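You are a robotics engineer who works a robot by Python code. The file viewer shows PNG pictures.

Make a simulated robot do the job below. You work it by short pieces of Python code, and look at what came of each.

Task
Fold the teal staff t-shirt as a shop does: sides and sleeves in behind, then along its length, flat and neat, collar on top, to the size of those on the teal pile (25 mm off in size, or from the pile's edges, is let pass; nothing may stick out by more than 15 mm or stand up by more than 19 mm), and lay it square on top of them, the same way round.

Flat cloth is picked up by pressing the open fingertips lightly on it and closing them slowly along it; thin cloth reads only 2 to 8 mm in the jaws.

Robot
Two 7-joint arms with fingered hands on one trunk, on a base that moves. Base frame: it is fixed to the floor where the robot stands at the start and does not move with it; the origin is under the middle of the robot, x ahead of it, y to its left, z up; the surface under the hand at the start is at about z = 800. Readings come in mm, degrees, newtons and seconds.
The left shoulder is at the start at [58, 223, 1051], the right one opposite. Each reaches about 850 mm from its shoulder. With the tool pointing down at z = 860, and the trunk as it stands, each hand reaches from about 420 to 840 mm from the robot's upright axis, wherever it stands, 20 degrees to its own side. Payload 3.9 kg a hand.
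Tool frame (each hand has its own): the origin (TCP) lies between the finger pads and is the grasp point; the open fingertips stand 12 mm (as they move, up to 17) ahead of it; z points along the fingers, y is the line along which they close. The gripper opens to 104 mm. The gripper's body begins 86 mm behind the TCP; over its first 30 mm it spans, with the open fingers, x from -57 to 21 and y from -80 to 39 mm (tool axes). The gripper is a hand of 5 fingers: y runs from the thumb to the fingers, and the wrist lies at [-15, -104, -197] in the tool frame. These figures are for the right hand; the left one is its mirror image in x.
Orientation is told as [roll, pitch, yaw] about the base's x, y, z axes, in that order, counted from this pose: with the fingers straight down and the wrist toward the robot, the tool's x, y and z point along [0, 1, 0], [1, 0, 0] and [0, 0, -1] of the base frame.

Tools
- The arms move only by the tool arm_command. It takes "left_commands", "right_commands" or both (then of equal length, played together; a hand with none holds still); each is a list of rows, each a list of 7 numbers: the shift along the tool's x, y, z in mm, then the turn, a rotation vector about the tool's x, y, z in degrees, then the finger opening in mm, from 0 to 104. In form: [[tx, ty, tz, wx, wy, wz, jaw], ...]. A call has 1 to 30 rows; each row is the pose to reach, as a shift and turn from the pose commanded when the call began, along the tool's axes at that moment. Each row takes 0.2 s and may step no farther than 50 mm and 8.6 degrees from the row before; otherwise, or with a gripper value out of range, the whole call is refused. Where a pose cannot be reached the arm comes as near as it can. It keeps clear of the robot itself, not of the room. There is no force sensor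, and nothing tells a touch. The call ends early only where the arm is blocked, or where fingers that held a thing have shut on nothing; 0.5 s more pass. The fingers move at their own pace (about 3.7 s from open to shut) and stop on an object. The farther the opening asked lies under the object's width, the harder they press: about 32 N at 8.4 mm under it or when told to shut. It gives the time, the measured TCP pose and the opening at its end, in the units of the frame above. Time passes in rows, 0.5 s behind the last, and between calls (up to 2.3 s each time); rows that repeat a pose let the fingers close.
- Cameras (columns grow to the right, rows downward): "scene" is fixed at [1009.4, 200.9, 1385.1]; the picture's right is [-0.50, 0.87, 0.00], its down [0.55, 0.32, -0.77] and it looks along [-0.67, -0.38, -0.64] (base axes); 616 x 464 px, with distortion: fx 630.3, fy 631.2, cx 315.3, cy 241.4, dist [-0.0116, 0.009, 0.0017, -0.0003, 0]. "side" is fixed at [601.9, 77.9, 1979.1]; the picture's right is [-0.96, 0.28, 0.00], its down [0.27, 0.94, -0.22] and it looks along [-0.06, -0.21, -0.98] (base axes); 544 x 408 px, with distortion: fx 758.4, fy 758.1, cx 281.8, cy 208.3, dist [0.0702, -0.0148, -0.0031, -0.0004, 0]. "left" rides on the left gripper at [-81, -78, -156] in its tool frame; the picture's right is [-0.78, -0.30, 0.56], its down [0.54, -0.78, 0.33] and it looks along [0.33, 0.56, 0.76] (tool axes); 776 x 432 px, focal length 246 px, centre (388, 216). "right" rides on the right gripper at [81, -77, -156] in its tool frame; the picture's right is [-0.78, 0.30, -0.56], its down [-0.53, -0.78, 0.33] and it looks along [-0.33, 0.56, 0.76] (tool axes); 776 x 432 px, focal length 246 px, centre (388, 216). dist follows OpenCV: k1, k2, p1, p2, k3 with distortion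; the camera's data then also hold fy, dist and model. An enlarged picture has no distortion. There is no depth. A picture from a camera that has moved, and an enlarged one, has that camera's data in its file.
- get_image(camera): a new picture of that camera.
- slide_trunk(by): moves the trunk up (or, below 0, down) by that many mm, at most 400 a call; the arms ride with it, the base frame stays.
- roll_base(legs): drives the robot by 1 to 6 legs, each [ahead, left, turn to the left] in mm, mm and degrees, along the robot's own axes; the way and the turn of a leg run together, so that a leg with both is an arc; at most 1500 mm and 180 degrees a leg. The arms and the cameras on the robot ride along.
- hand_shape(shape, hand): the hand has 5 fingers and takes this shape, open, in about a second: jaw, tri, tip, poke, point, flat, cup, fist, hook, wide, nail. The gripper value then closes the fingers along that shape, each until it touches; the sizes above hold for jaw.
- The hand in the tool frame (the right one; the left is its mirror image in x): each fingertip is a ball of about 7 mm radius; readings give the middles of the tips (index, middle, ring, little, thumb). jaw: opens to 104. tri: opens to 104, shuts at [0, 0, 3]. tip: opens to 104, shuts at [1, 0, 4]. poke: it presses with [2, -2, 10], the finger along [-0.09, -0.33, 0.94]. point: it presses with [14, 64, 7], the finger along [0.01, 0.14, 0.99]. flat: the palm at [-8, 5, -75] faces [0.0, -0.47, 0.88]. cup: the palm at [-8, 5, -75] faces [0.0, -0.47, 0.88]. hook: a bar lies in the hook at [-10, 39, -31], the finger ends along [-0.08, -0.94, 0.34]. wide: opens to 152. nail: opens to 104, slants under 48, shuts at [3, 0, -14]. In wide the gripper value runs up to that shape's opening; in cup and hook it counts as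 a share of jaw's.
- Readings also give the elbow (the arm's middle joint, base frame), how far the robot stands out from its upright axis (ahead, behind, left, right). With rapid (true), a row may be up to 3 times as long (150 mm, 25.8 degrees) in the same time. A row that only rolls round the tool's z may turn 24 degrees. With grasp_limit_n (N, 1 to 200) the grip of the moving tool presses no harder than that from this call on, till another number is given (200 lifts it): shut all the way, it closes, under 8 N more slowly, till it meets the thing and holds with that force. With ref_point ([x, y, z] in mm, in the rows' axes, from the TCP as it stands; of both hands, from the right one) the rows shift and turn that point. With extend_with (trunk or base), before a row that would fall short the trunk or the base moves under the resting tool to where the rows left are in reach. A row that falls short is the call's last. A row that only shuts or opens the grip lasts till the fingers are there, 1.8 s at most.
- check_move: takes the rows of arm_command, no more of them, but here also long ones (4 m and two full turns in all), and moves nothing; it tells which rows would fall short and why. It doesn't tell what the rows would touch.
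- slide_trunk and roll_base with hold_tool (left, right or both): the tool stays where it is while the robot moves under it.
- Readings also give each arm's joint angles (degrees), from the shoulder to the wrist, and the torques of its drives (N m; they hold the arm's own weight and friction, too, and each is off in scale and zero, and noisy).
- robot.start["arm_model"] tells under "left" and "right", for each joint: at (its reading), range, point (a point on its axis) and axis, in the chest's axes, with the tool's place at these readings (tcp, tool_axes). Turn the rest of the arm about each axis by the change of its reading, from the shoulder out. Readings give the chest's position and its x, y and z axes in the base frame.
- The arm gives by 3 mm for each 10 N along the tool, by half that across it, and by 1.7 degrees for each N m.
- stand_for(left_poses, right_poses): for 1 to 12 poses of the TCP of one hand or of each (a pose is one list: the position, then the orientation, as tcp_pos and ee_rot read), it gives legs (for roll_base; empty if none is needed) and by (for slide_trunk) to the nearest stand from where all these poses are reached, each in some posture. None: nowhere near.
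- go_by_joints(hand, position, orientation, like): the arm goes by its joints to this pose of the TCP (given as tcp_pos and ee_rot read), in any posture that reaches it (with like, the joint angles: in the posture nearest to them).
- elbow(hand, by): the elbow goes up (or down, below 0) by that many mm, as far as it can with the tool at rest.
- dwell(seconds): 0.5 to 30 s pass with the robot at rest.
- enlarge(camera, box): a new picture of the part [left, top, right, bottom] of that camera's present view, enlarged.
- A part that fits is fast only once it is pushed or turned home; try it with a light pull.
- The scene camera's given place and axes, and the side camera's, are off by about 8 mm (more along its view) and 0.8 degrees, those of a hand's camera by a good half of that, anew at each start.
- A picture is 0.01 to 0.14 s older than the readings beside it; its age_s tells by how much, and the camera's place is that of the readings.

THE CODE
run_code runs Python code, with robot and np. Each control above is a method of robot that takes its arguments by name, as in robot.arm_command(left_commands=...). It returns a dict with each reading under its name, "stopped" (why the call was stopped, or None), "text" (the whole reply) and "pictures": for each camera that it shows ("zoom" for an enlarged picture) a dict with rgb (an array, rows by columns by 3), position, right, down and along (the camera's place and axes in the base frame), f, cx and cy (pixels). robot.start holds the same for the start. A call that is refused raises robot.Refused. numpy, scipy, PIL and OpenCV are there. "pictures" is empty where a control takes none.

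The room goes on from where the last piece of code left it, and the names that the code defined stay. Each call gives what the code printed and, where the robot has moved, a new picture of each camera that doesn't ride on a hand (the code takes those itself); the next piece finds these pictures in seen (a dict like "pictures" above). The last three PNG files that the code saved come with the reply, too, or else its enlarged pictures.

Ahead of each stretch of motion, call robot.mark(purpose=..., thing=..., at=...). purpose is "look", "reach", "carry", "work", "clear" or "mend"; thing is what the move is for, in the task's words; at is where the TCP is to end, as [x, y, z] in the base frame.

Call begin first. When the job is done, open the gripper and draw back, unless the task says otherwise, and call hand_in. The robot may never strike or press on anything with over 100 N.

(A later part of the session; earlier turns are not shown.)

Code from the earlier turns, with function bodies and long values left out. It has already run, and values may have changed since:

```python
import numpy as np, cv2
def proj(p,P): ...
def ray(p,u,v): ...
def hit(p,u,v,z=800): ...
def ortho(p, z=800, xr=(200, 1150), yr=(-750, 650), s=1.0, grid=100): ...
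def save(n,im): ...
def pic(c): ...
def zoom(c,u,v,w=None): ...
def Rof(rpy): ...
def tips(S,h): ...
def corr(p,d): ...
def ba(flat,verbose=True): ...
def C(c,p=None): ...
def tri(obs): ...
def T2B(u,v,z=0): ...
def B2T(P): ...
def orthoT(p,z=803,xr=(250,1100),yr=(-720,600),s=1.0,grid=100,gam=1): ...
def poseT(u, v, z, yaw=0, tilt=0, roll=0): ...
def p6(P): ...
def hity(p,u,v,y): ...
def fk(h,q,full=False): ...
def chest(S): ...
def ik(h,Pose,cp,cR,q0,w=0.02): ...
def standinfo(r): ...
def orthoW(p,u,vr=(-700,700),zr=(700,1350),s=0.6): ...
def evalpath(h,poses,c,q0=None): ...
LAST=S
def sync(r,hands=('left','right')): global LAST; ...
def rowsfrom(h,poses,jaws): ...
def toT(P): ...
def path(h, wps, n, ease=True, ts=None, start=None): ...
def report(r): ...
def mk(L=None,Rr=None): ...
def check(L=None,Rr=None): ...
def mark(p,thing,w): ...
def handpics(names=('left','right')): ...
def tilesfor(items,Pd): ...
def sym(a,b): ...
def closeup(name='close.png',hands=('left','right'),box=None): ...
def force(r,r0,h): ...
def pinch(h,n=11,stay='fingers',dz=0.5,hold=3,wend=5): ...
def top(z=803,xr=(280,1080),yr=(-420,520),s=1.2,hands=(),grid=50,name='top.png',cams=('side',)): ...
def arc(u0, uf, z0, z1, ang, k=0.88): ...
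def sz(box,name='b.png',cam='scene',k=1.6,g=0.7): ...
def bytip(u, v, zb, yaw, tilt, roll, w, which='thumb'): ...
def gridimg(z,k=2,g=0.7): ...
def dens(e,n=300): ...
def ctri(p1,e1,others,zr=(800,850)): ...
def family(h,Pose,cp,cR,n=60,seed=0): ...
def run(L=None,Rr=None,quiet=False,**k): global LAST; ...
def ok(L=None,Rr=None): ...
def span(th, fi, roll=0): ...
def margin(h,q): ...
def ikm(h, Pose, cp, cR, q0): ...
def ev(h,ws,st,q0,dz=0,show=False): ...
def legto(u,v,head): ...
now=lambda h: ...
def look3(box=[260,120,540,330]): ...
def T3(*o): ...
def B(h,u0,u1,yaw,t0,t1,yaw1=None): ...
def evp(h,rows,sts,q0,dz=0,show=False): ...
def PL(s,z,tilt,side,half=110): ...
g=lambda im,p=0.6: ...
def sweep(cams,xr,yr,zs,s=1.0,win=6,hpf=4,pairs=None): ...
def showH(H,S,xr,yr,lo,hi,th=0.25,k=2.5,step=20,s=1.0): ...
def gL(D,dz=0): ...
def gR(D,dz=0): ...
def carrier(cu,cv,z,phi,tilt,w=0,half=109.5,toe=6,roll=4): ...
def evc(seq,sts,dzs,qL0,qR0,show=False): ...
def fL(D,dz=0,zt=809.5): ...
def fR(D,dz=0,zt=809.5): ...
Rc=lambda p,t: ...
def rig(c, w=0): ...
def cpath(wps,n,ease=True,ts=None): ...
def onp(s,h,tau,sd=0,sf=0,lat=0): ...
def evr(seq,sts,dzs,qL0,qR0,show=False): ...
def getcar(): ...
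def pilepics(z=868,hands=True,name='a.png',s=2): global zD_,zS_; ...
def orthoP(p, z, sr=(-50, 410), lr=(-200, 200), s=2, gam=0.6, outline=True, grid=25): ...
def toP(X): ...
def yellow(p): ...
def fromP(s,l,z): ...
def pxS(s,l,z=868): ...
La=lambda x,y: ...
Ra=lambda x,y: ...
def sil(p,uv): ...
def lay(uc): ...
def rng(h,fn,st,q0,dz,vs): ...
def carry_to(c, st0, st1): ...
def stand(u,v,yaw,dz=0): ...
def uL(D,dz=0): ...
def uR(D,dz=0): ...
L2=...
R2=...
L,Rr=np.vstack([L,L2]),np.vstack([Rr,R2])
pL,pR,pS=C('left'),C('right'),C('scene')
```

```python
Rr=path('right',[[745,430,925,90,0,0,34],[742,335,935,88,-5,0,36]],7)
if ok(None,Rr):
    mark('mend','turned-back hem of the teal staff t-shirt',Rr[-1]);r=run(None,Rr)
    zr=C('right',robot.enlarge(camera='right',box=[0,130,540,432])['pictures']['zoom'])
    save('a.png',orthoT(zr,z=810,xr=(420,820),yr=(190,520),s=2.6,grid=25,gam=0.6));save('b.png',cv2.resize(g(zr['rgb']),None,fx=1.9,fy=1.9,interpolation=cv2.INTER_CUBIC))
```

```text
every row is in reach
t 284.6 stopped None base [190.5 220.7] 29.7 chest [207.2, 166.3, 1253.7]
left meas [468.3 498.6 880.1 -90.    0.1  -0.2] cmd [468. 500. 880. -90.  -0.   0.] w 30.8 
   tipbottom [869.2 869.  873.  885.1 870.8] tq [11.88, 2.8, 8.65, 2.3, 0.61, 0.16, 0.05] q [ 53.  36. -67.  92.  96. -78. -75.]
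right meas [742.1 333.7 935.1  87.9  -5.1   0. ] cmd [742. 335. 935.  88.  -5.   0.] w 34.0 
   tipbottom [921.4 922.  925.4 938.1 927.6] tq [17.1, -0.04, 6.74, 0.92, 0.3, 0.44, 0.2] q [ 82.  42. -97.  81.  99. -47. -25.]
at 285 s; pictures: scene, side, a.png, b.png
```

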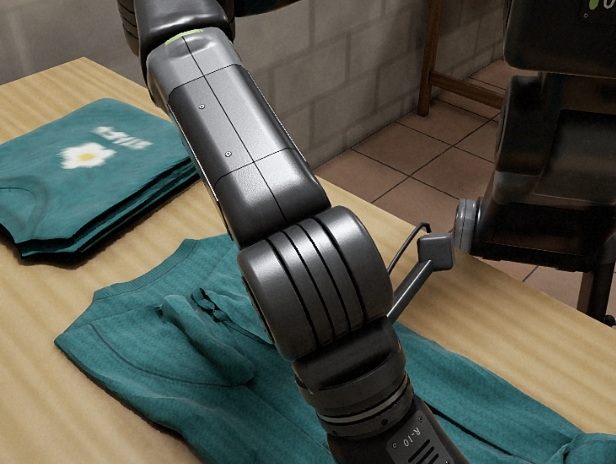

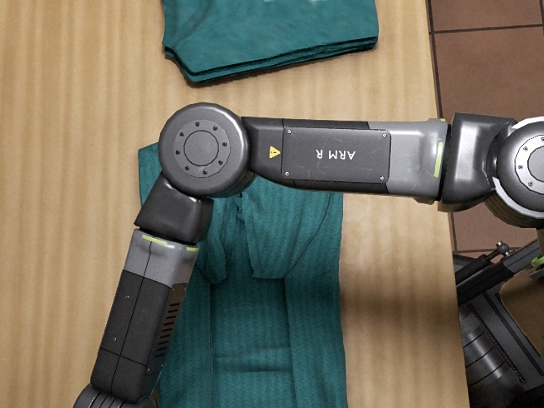

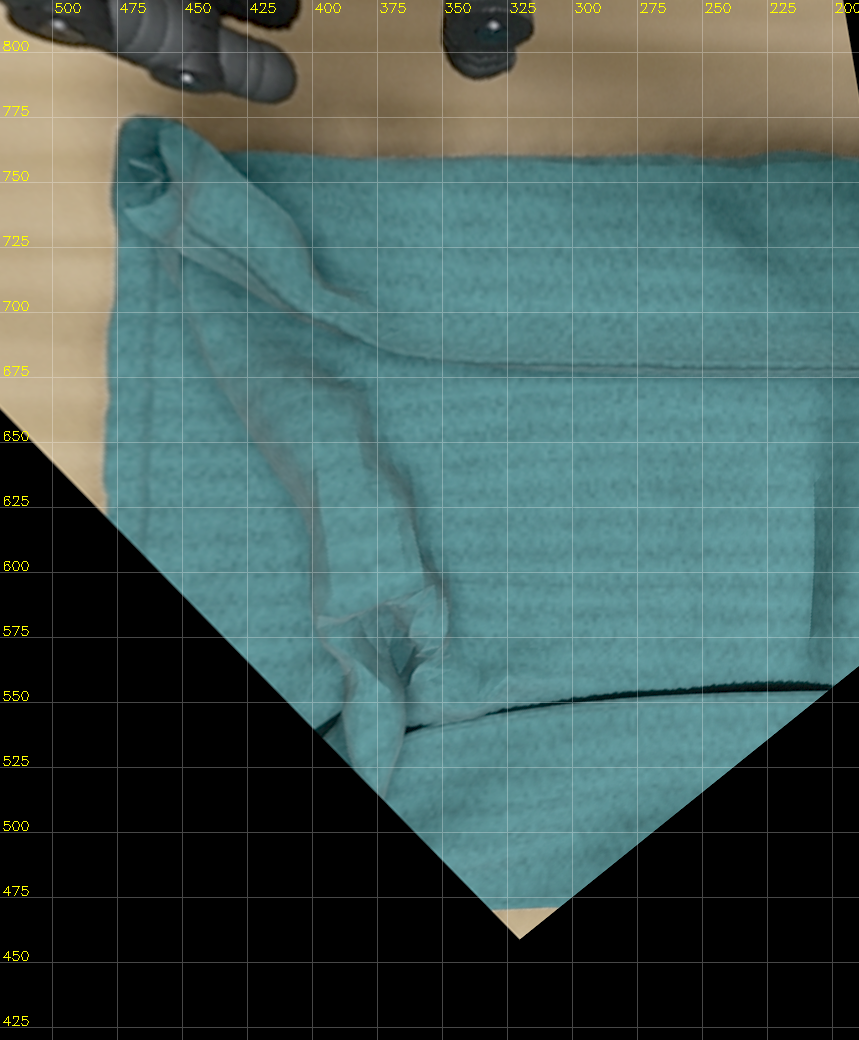

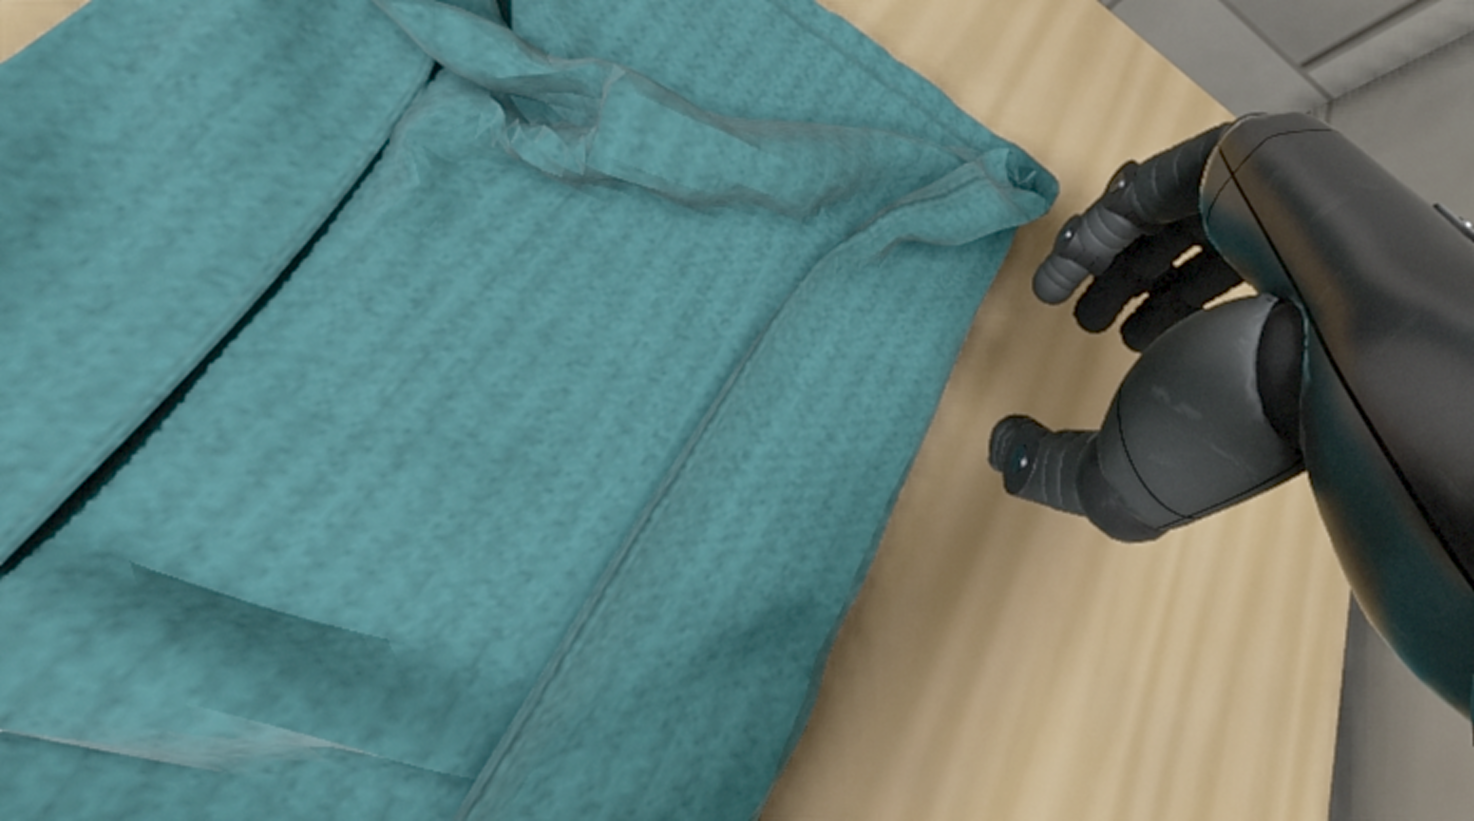

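```python
L=path('left',[[540,505,915,-90,0,0,34],[612,490,915,-88,0,0,36]],7)
if ok(L,None):
    r=run(L,None)
    zl=C('left',robot.enlarge(camera='left',box=[330,20,730,330])['pictures']['zoom']);zr=C('right',robot.enlarge(camera='right',box=[110,120,400,260])['pictures']['zoom'])
    save('a.png',np.hstack([orthoT(q,z=812,xr=(420,800),yr=(300,510),s=2.8,grid=25,gam=0.6) for q in(zl,zr)]));save('b.png',cv2.resize(g(zl['rgb']),None,fx=2,fy=2,interpolation=cv2.INTER_CUBIC));save('c.png',cv2.resize(g(zr['rgb']),None,fx=2,fy=2,interpolation=cv2.INTER_CUBIC))
```

```text
every row is in reach
t 287.1 stopped None base [190.5 220.7] 29.7 chest [207.8, 166.0, 1252.8]
left meas [611.6 489.3 914.6 -88.   -0.2   0. ] cmd [612. 490. 915. -88.  -0.   0.] w 36.4 
   tipbottom [903.3 903.2 908.  919.2 904.6] tq [15.62, 0.02, 7.32, 2.52, 0.65, 0.14, 0.11] q [ 66.  13. -68.  55.  98. -83. -83.]
right meas [742.  333.7 934.7  87.9  -5.1   0. ] cmd [742. 335. 935.  88.  -5.   0.] w 34.0 
   tipbottom [921.  921.6 925.  937.7 927.2] tq [17.77, 0.65, 6.8, 1.15, 0.25, 0.43, 0.27] q [ 82.  42. -97.  81.  99. -47. -25.]
at 287 s; pictures: scene, side, a.png, b.png, c.png
```

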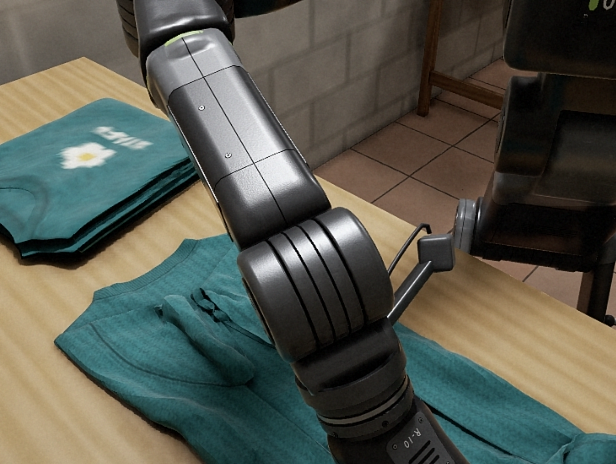

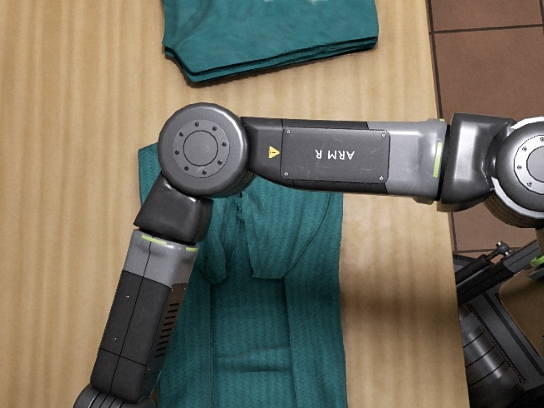

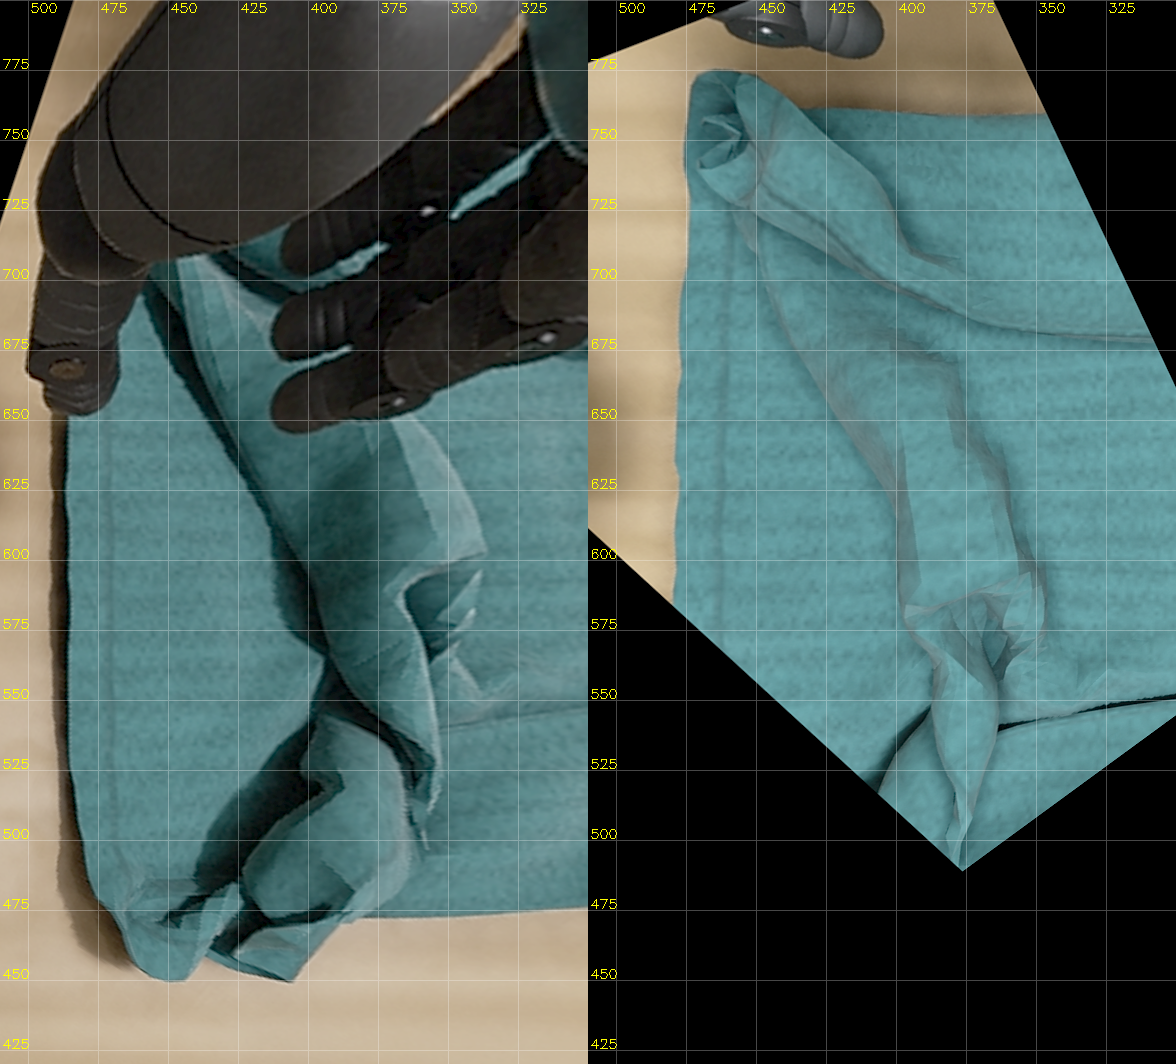

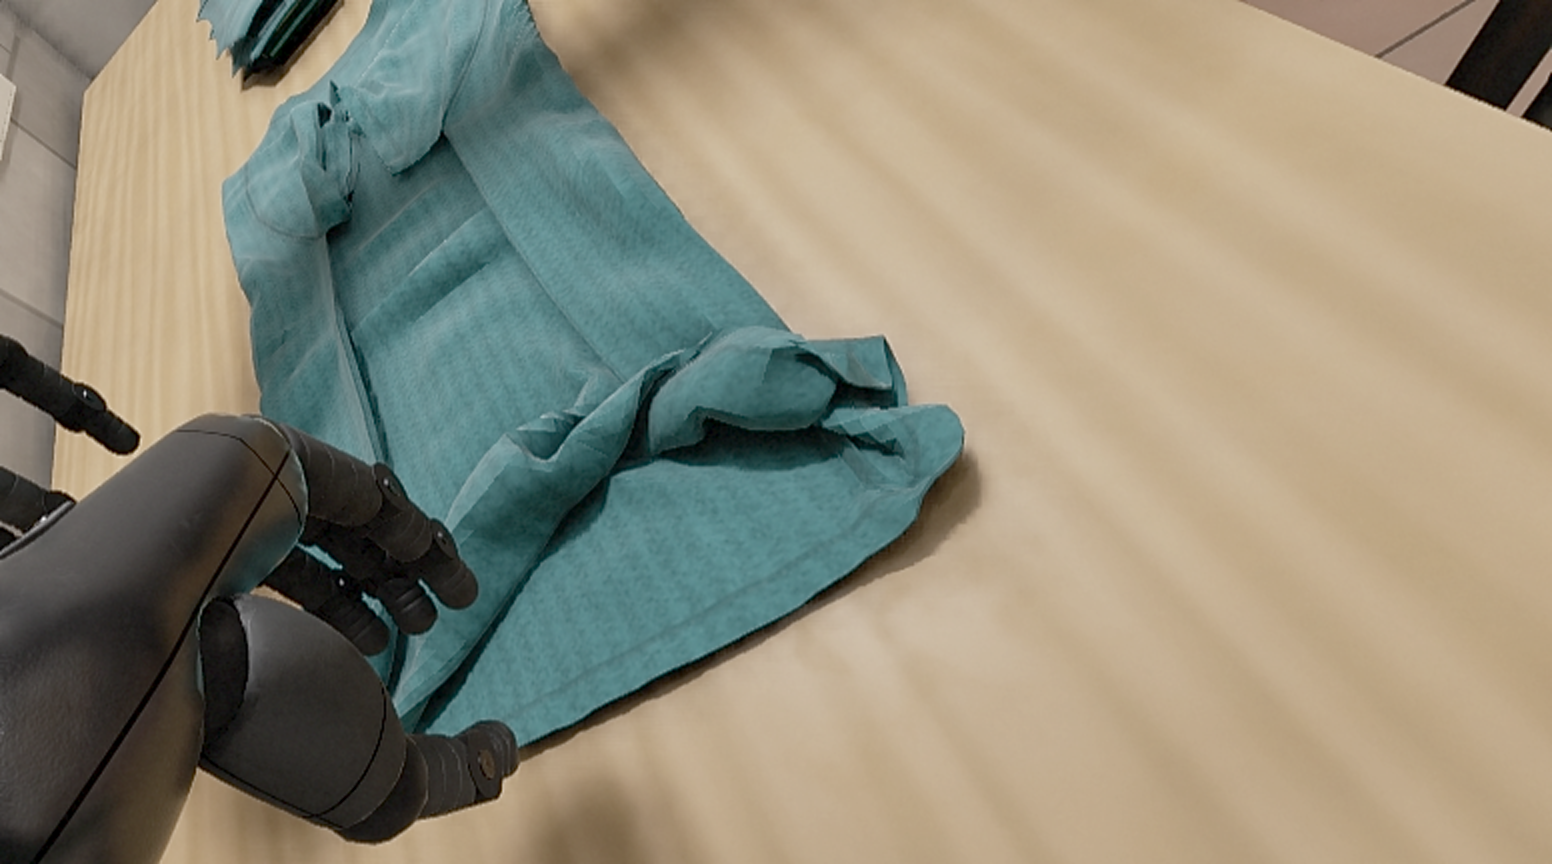

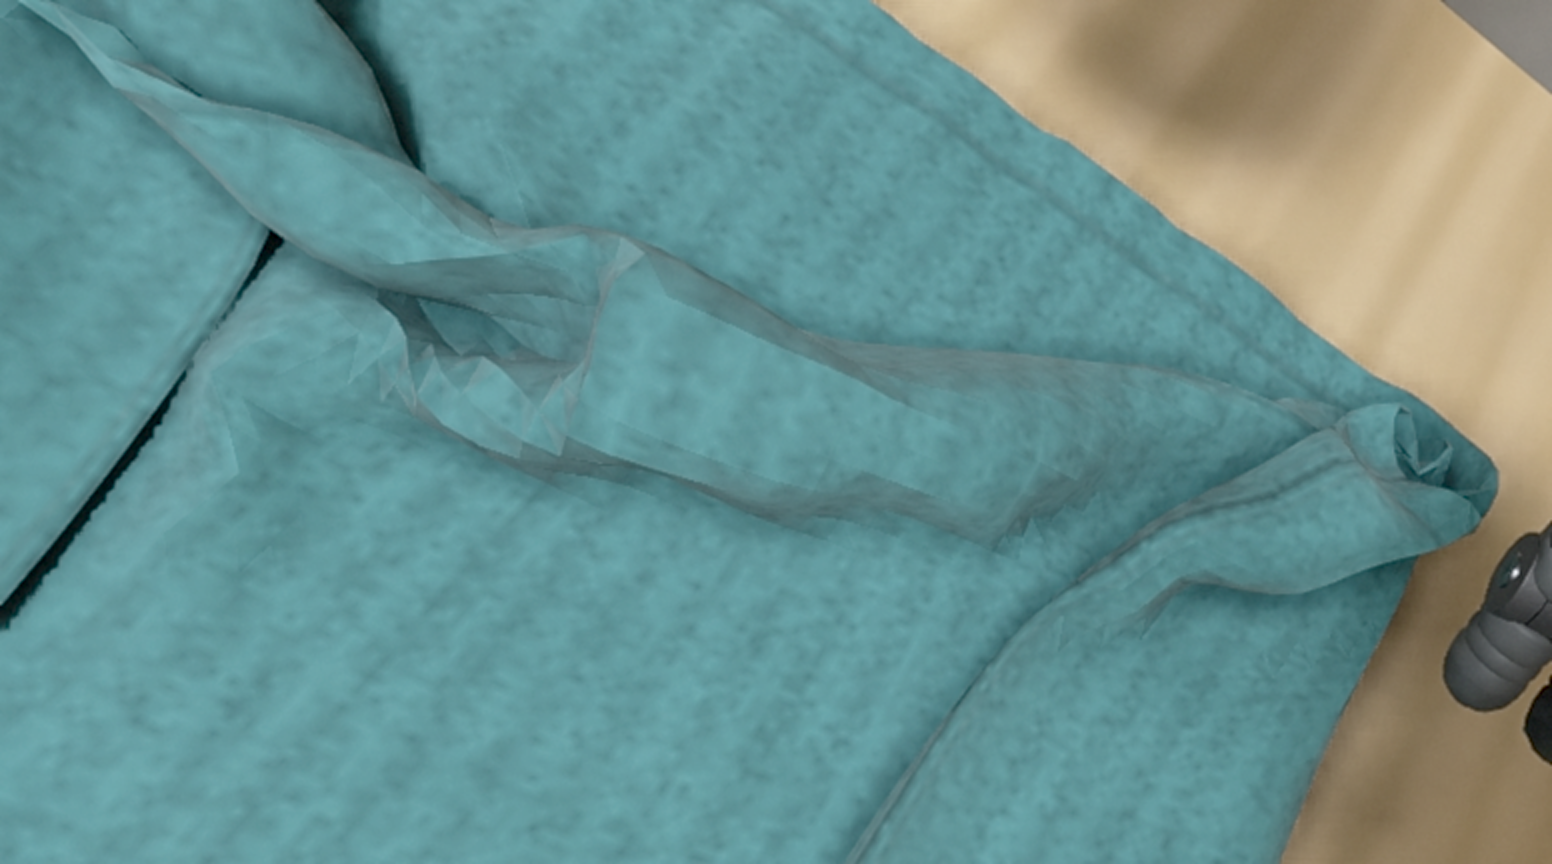

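```python
qLn=np.array(LAST['left_joint angles']);qRn=np.array(LAST['right_joint angles'])
Ls=[[495,335,860,0,8,0],[495,335,812,0,10,0],[497,225,975,0,5,0],[500,95,835,0,5,0]];Rs=[[738,335,860,0,-10,0],[738,335,812,0,-20,0],[738,225,975,0,-15,0],[738,95,835,0,-15,0]]
for st in[(190,221,30),(190,180,20),(190,170,10),(170,170,10),(170,200,0),(150,150,10)]:
    print(st,'L',evp('left',Ls,[st]*4,[70,20,-70,100,50,-80,40],195),'| R',evp('right',Rs,[st]*4,[90,40,-90,80,80,-70,50],195))
```

```text
(190, 221, 30) L 0/J4:25 0/J4:32 0/J6:18 0/J2:5 | R 0/J6:43 0/J6:49 0/J6:34 0/J4:42
(190, 180, 20) L 0/J4:18 0/J4:25 0/J4:15 0/J2:15 | R 0/J2:33 0/J2:28 0/J6:35 0/J3:48
(190, 170, 10) L 0/J4:12 0/J4:20 0/J4:9 0/J2:20 | R 0/J2:16 2/J2:1 0/J6:34 0/J6:52
(170, 170, 10) L 0/J4:15 0/J4:22 0/J4:12 0/J2:21 | R 0/J2:13 13/J2:1 63/J4:1 75/J4:1
(170, 200, 0) L 0/J4:11 0/J4:19 0/J4:10 0/J2:20 | R 0/J2:2 26/J2:1 0/J2:28 0/J2:43
(150, 150, 10) L 0/J4:18 0/J4:25 0/J4:13 0/J2:25 | R 3/J2:1 32/J2:1 0/J2:32 0/J2:49
at 287 s; pictures: none, as the robot has not moved
```

```python
def sL(D,dz=0): return span([514-D,328,798+dz],[514,328,802+dz])
def sR(D,dz=0): return span([719,334,802+dz],[719+D,334,798+dz])
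L=path('left',[[530,400,905,-45,3,0,38],sL(54,28)],15);Rr=path('right',[[745,335,895,35,-5,0,38],sR(54,28)],15)
print(np.abs(np.diff(L[:,3])).max(),np.abs(np.diff(Rr[:,3])).max())
if ok(L,Rr):
    mark('mend','side folds of the teal staff t-shirt, to drop the curled hem out',sL(54));r=run(L,Rr);closeup(box=[230,130,560,380])
```

```text
7.339928690371586 7.488711993908616
every row is in reach
t 290.6 stopped None base [190.5 220.7] 29.7 chest [206.5, 165.4, 1252.8]
left meas [486.3 327.  838.1  -0.1   5.1   0. ] cmd [486.7 328.  838.3  -0.    5.   -0. ] w 39.1 
   tipbottom [829.3 829.2 833.4 845.1 825.9] tq [7.05, -3.11, 5.17, 5.14, -0.3, 0.54, 0.03] q [ 24.  18. -72. 117.  -2. -76.  49.]
right meas [746.3 333.2 838.2  -0.1  -3.6  -0.1] cmd [746.2 334.  838.3  -0.   -3.5  -0. ] w 38.2 
   tipbottom [825.3 825.2 829.4 840.8 829.6] tq [17.28, 0.01, 5.58, 1.34, -0.66, -0.3, 0.22] q [  72.   30. -102.   84.   40.  -71.  101.]
at 291 s; pictures: scene, side, close.png
```

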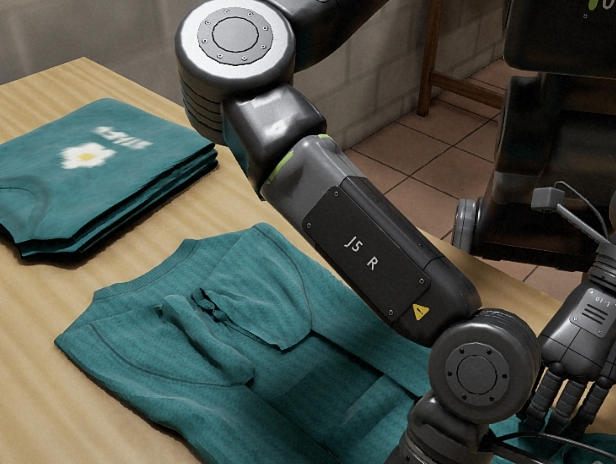

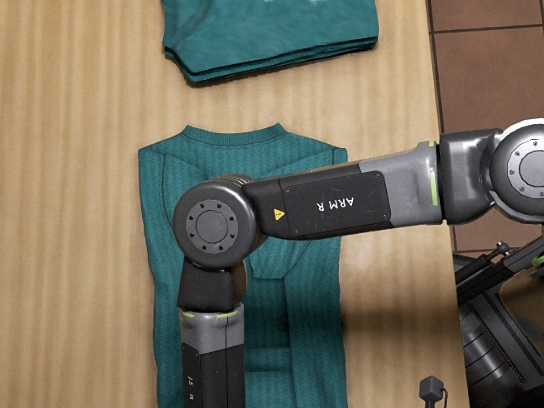

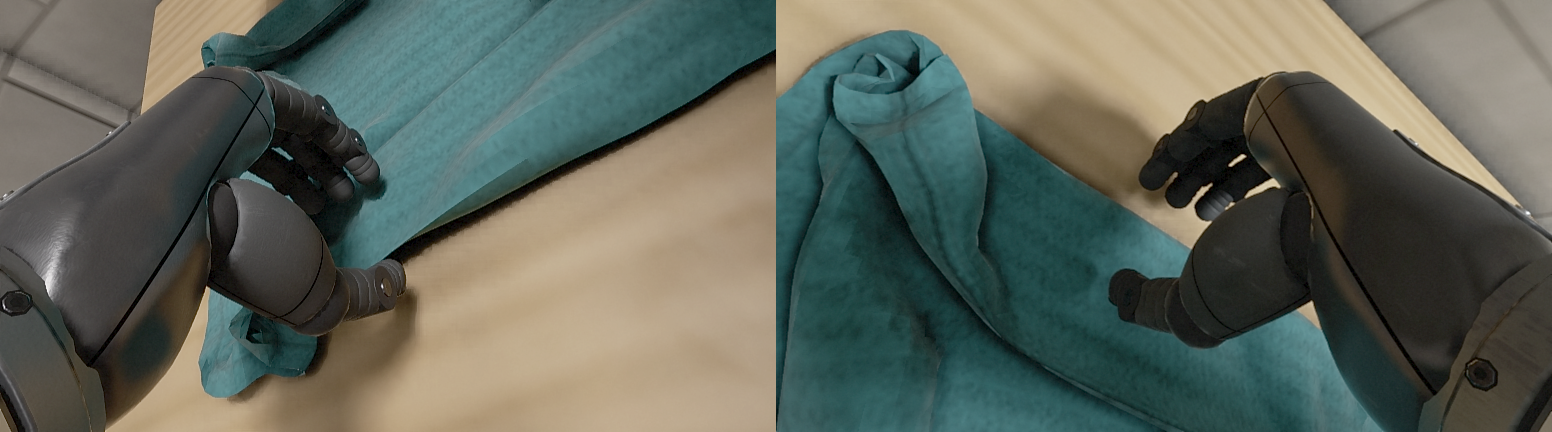

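```python
L=[sL(54,17),sL(54,7),sL(54,1),sL(53)]+[sL(D) for D in np.linspace(53,22,8)[1:]]
Rr=[sR(54,17),sR(54,7),sR(54,1),sR(53)]+[sR(D) for D in np.linspace(53,22,8)[1:]]
for w in(3,0,0,0):
    L.append(sL(22)[:6]+[w]);Rr.append(sR(22)[:6]+[w])
L,Rr=np.array(L),np.array(Rr)
if ok(L,Rr):
    r=run(L,Rr,grasp_limit_n=12);closeup(name='a.png',box=[260,150,520,360])
    if min(r['left_gripper_width'],r['right_gripper_width'])>3:
        L=path('left',[[504,305,860,0,8,0,0],[505,235,975,0,3,0,0]],9);Rr=path('right',[[729,311,860,0,-9,0,0],[728,241,975,0,-8,0,0]],9)
        if ok(L,Rr):
            r=run(L,Rr);closeup(box=[100,60,676,432]);sz([280,230,616,464])
```

```text
every row is in reach
t 294.4 stopped None base [190.5 220.7] 29.7 chest [205.8, 165.4, 1253.2]
left meas [501.9 326.  812.9  -0.3  12.5  -0.2] cmd [502.4 328.  810.3   0.   12.1  -0. ] w 10.3 
   tipbottom [805.5 805.9 806.6 818.6 804. ] tq [5.41, -0.64, 3.37, 3.46, -0.12, 0.0, -0.01] q [ 21.  20. -74. 111. -12. -64.  53.]
right meas [731.1 333.  812.5   0.1  -8.3   0.1] cmd [730.4 334.  810.3   0.   -8.5   0. ] w 9.4 
   tipbottom [800.5 802.  804.  815.6 805.2] tq [14.6, 0.09, 4.34, 1.99, -0.06, -0.14, 0.18] q [  70.   30. -102.   81.   44.  -68.   99.]
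every row is in reach
t 297.7 stopped None base [190.5 220.7] 29.7 chest [206.6, 164.2, 1253.4]
left meas [505.  233.8 975.4   0.    3.    0.1] cmd [505. 235. 975.  -0.   3.   0.] w 9.9 
   tipbottom [966.5 966.2 968.8 980.  966.9] tq [7.49, -7.35, 5.93, 3.46, -0.34, 0.61, 0.03] q [  40.   -4.  -74.  119.    7. -106.   54.]
right meas [727.9 240.1 975.    0.   -8.3  -0.1] cmd [728. 241. 975.   0.  -8.   0.] w 8.1 
   tipbottom [961.7 962.8 966.  978.2 967.2] tq [14.53, -0.67, 6.58, 0.8, -0.72, -0.09, 0.3] q [ 86.  51. -98. 109.  55. -81.  92.]
at 298 s; pictures: scene, side, a.png, close.png, b.png
```

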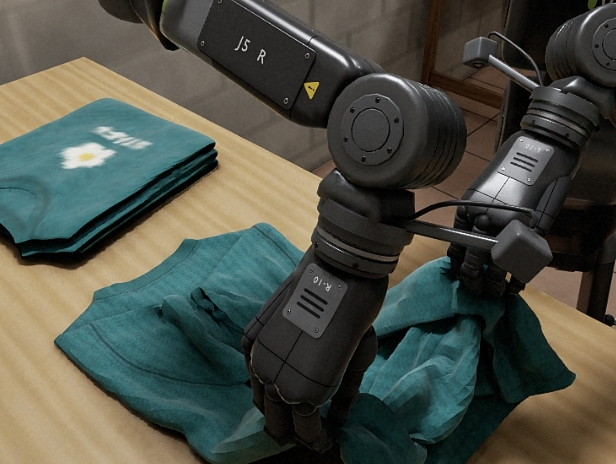

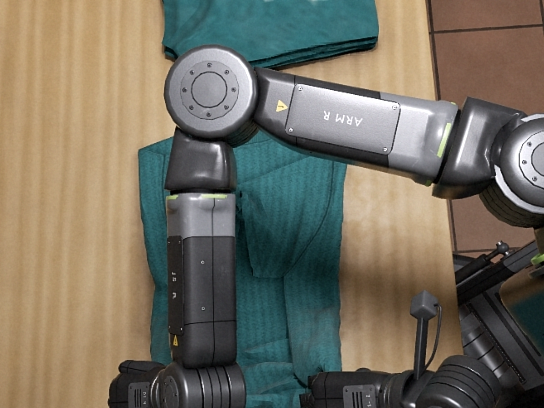

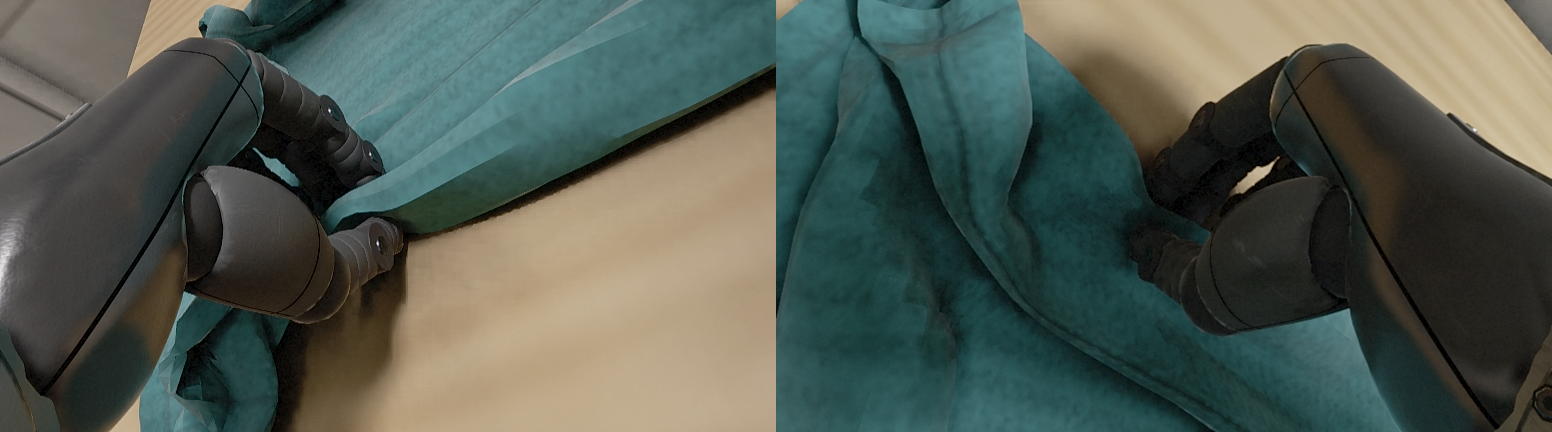

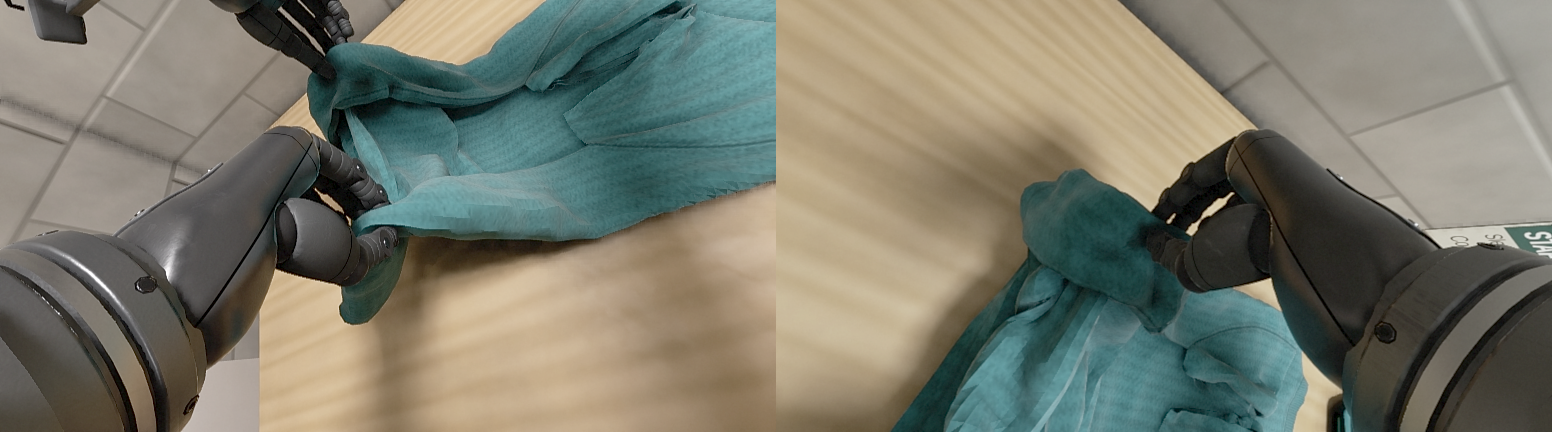

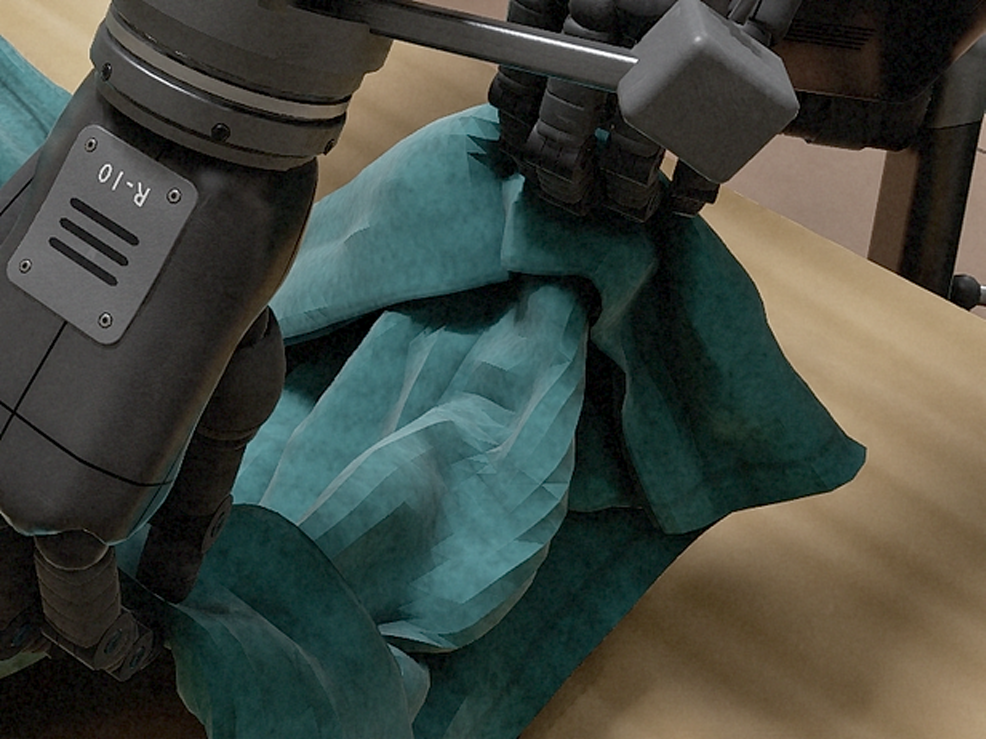

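```python
L=path('left',[[492,232,985,0,10,0,0]],4);Rr=path('right',[[741,238,985,0,-15,0,0]],4)
if ok(L,Rr):
    r=run(L,Rr)
    zr=C('right',robot.enlarge(camera='right',box=[120,170,480,432])['pictures']['zoom']);zl=C('left',robot.enlarge(camera='left',box=[280,60,640,360])['pictures']['zoom'])
    save('a.png',np.hstack([g(zl['rgb']),g(zr['rgb'])]));zc=C('scene',sz([280,230,616,464]))
```

```text
every row is in reach
t 299.7 stopped None base [190.5 220.7] 29.7 chest [206.7, 164.3, 1253.3]
left meas [491.7 230.9 985.1   0.1   9.7   0. ] cmd [492. 232. 985.  -0.  10.  -0.] w 9.9 
   tipbottom [977.4 977.  979.3 990.6 976.1] tq [8.35, -6.83, 7.18, 2.83, -0.39, 0.35, 0.04] q [  45.   -2.  -82.  124.    5. -105.   64.]
right meas [741.3 237.6 984.4   0.  -14.6   0.1] cmd [741. 238. 985.  -0. -15.   0.] w 7.9 
   tipbottom [970.1 971.2 974.8 986.4 977.1] tq [15.79, 0.47, 6.75, 1.06, -0.46, -0.07, 0.18] q [ 88.  51. -96. 102.  64. -80.  84.]
at 300 s; pictures: scene, side, a.png, b.png
```

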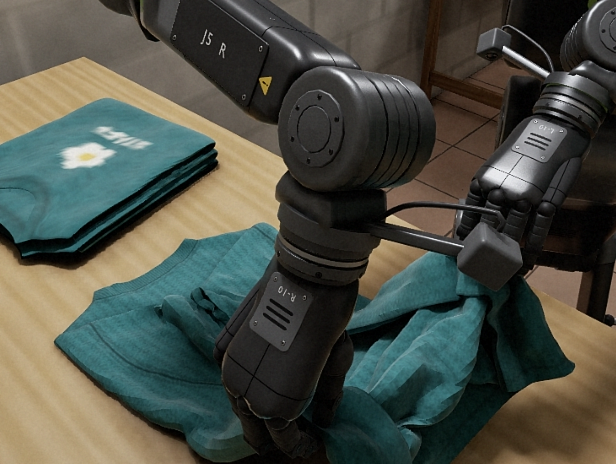

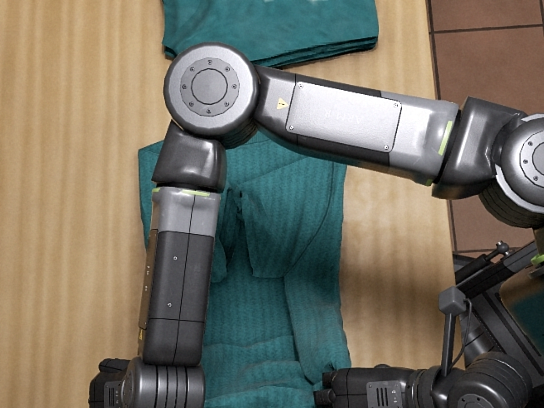

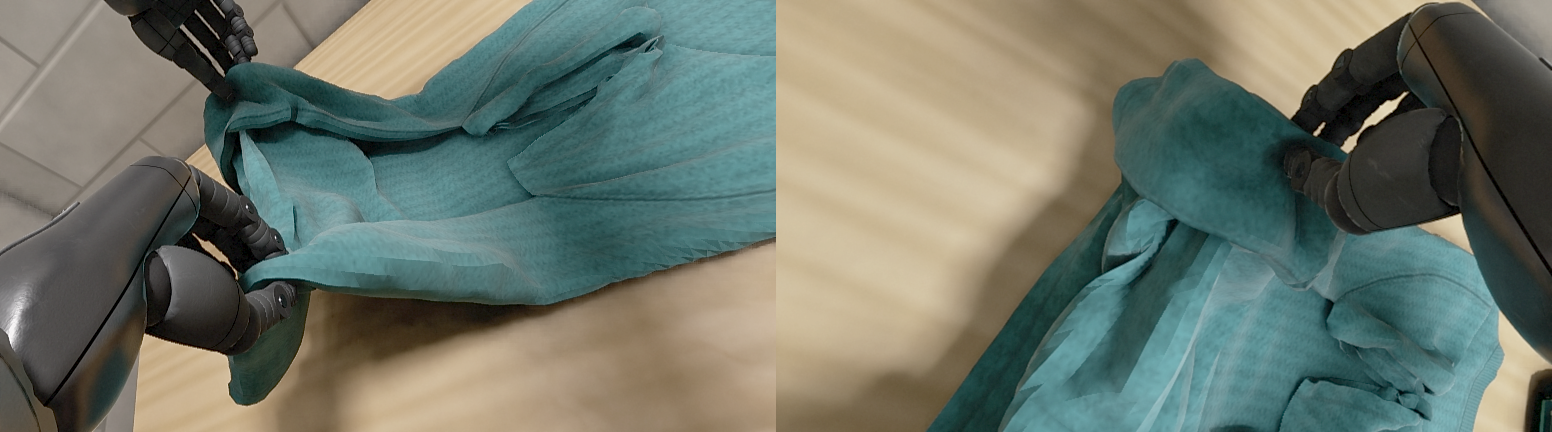

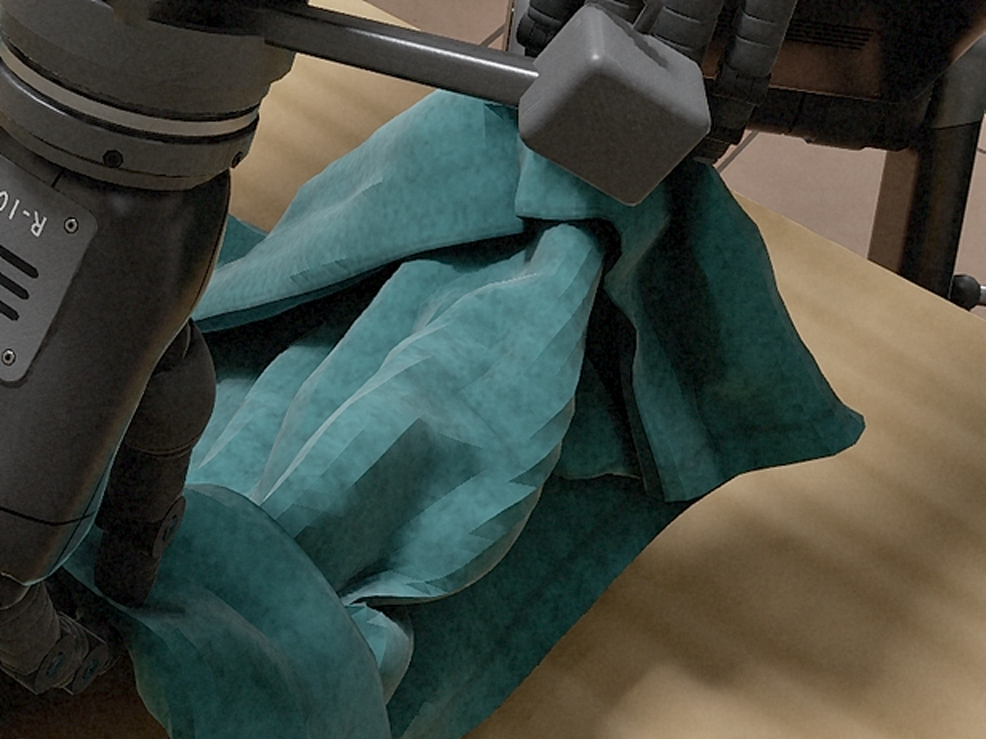

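```python
a_,b_=np.array([492,232,985,0,10,0,0.]),np.array([741,238,985,0,-15,0,0.])
offs=[(10,10),(-55,55),(25,0),(25,0),(-55,55),(25,0),(25,0),(-55,55),(10,5),(0,5)]
L=np.array([a_+[0,dv,dz,0,0,0,0] for dv,dz in offs]);Rr=np.array([b_+[0,dv,dz,0,0,0,0] for dv,dz in offs])
if ok(L,Rr):
    r=run(L,Rr,rapid=True)
    zr=C('right',robot.enlarge(camera='right',box=[120,170,480,432])['pictures']['zoom']);zl=C('left',robot.enlarge(camera='left',box=[280,60,640,360])['pictures']['zoom'])
    save('a.png',np.hstack([g(zl['rgb']),g(zr['rgb'])]));zc=C('scene',sz([280,230,616,464]))
```

```text
every row is in reach
t 304.0 stopped None base [190.5 220.8] 29.7 chest [206.8, 164.5, 1253.2]
left meas [492.1 235.  990.2   0.   10.1  -0.1] cmd [492. 232. 990.  -0.  10.  -0.] w 9.9 
   tipbottom [982.6 980.9 984.4 997.  981.1] tq [10.03, -2.07, 9.06, 1.34, -0.58, -0.03, 0.06] q [ 72.  -1. -97. 125.  23. -98.  91.]
right meas [741.  240.2 990.    0.  -14.8   0.1] cmd [741. 238. 990.  -0. -15.   0.] w 7.9 
   tipbottom [975.6 976.8 980.4 992.  982.8] tq [16.02, -0.61, 6.65, 0.76, -0.49, -0.03, 0.27] q [ 88.  51. -95. 102.  65. -81.  84.]
at 305 s; pictures: scene, side, a.png, b.png
```

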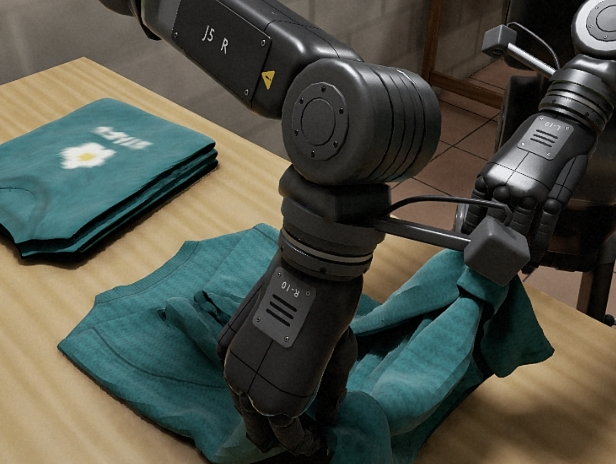

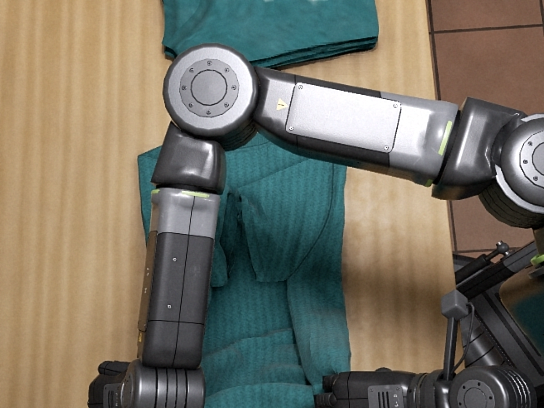

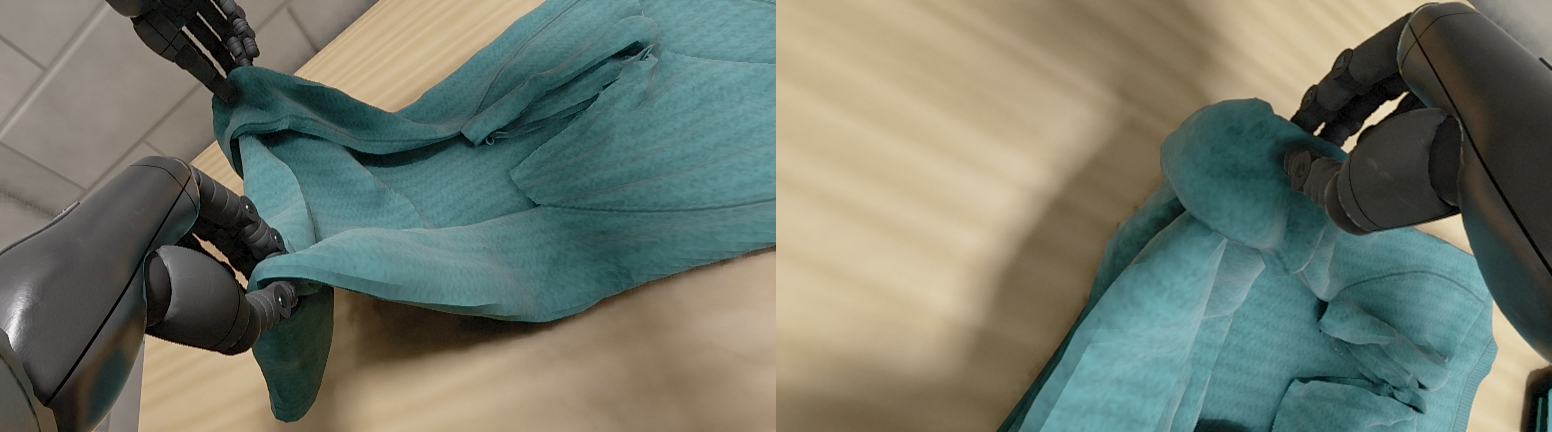

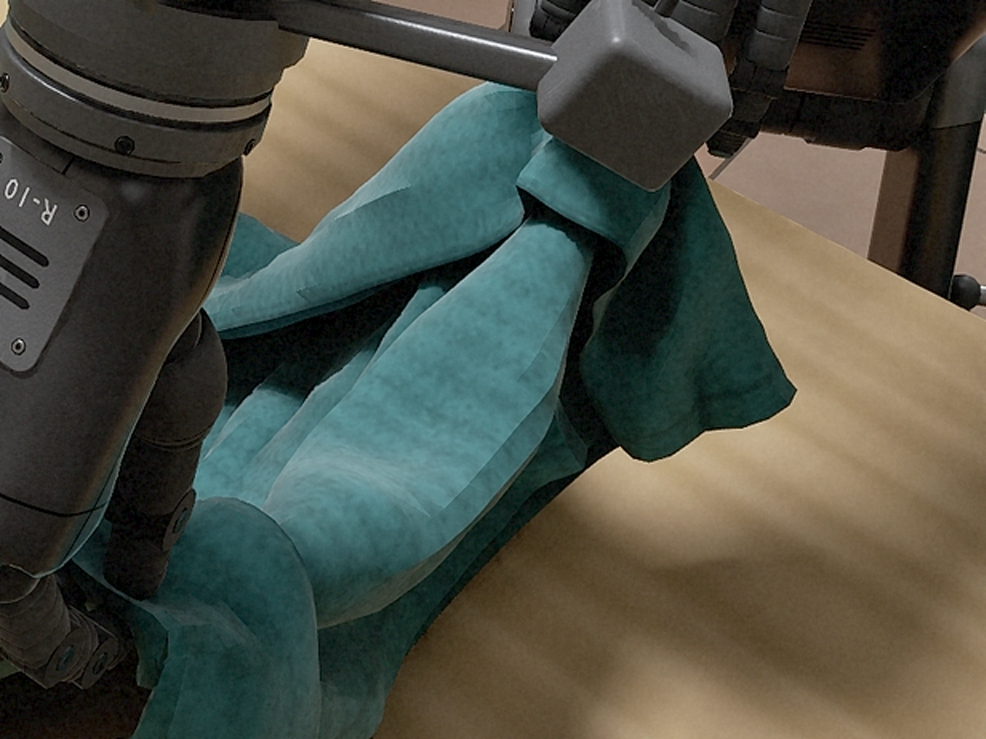

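```python
zc=C('scene',sz([360,310,570,464],g=0.5,k=2))
zr=C('right',robot.enlarge(camera='right',box=[120,170,480,432])['pictures']['zoom']);zl=C('left',robot.enlarge(camera='left',box=[280,60,640,400])['pictures']['zoom'])
save('a.png',np.hstack([g(zl['rgb']),g(zr['rgb'])]))
```

```text
at 307 s; pictures: b.png, a.png
```

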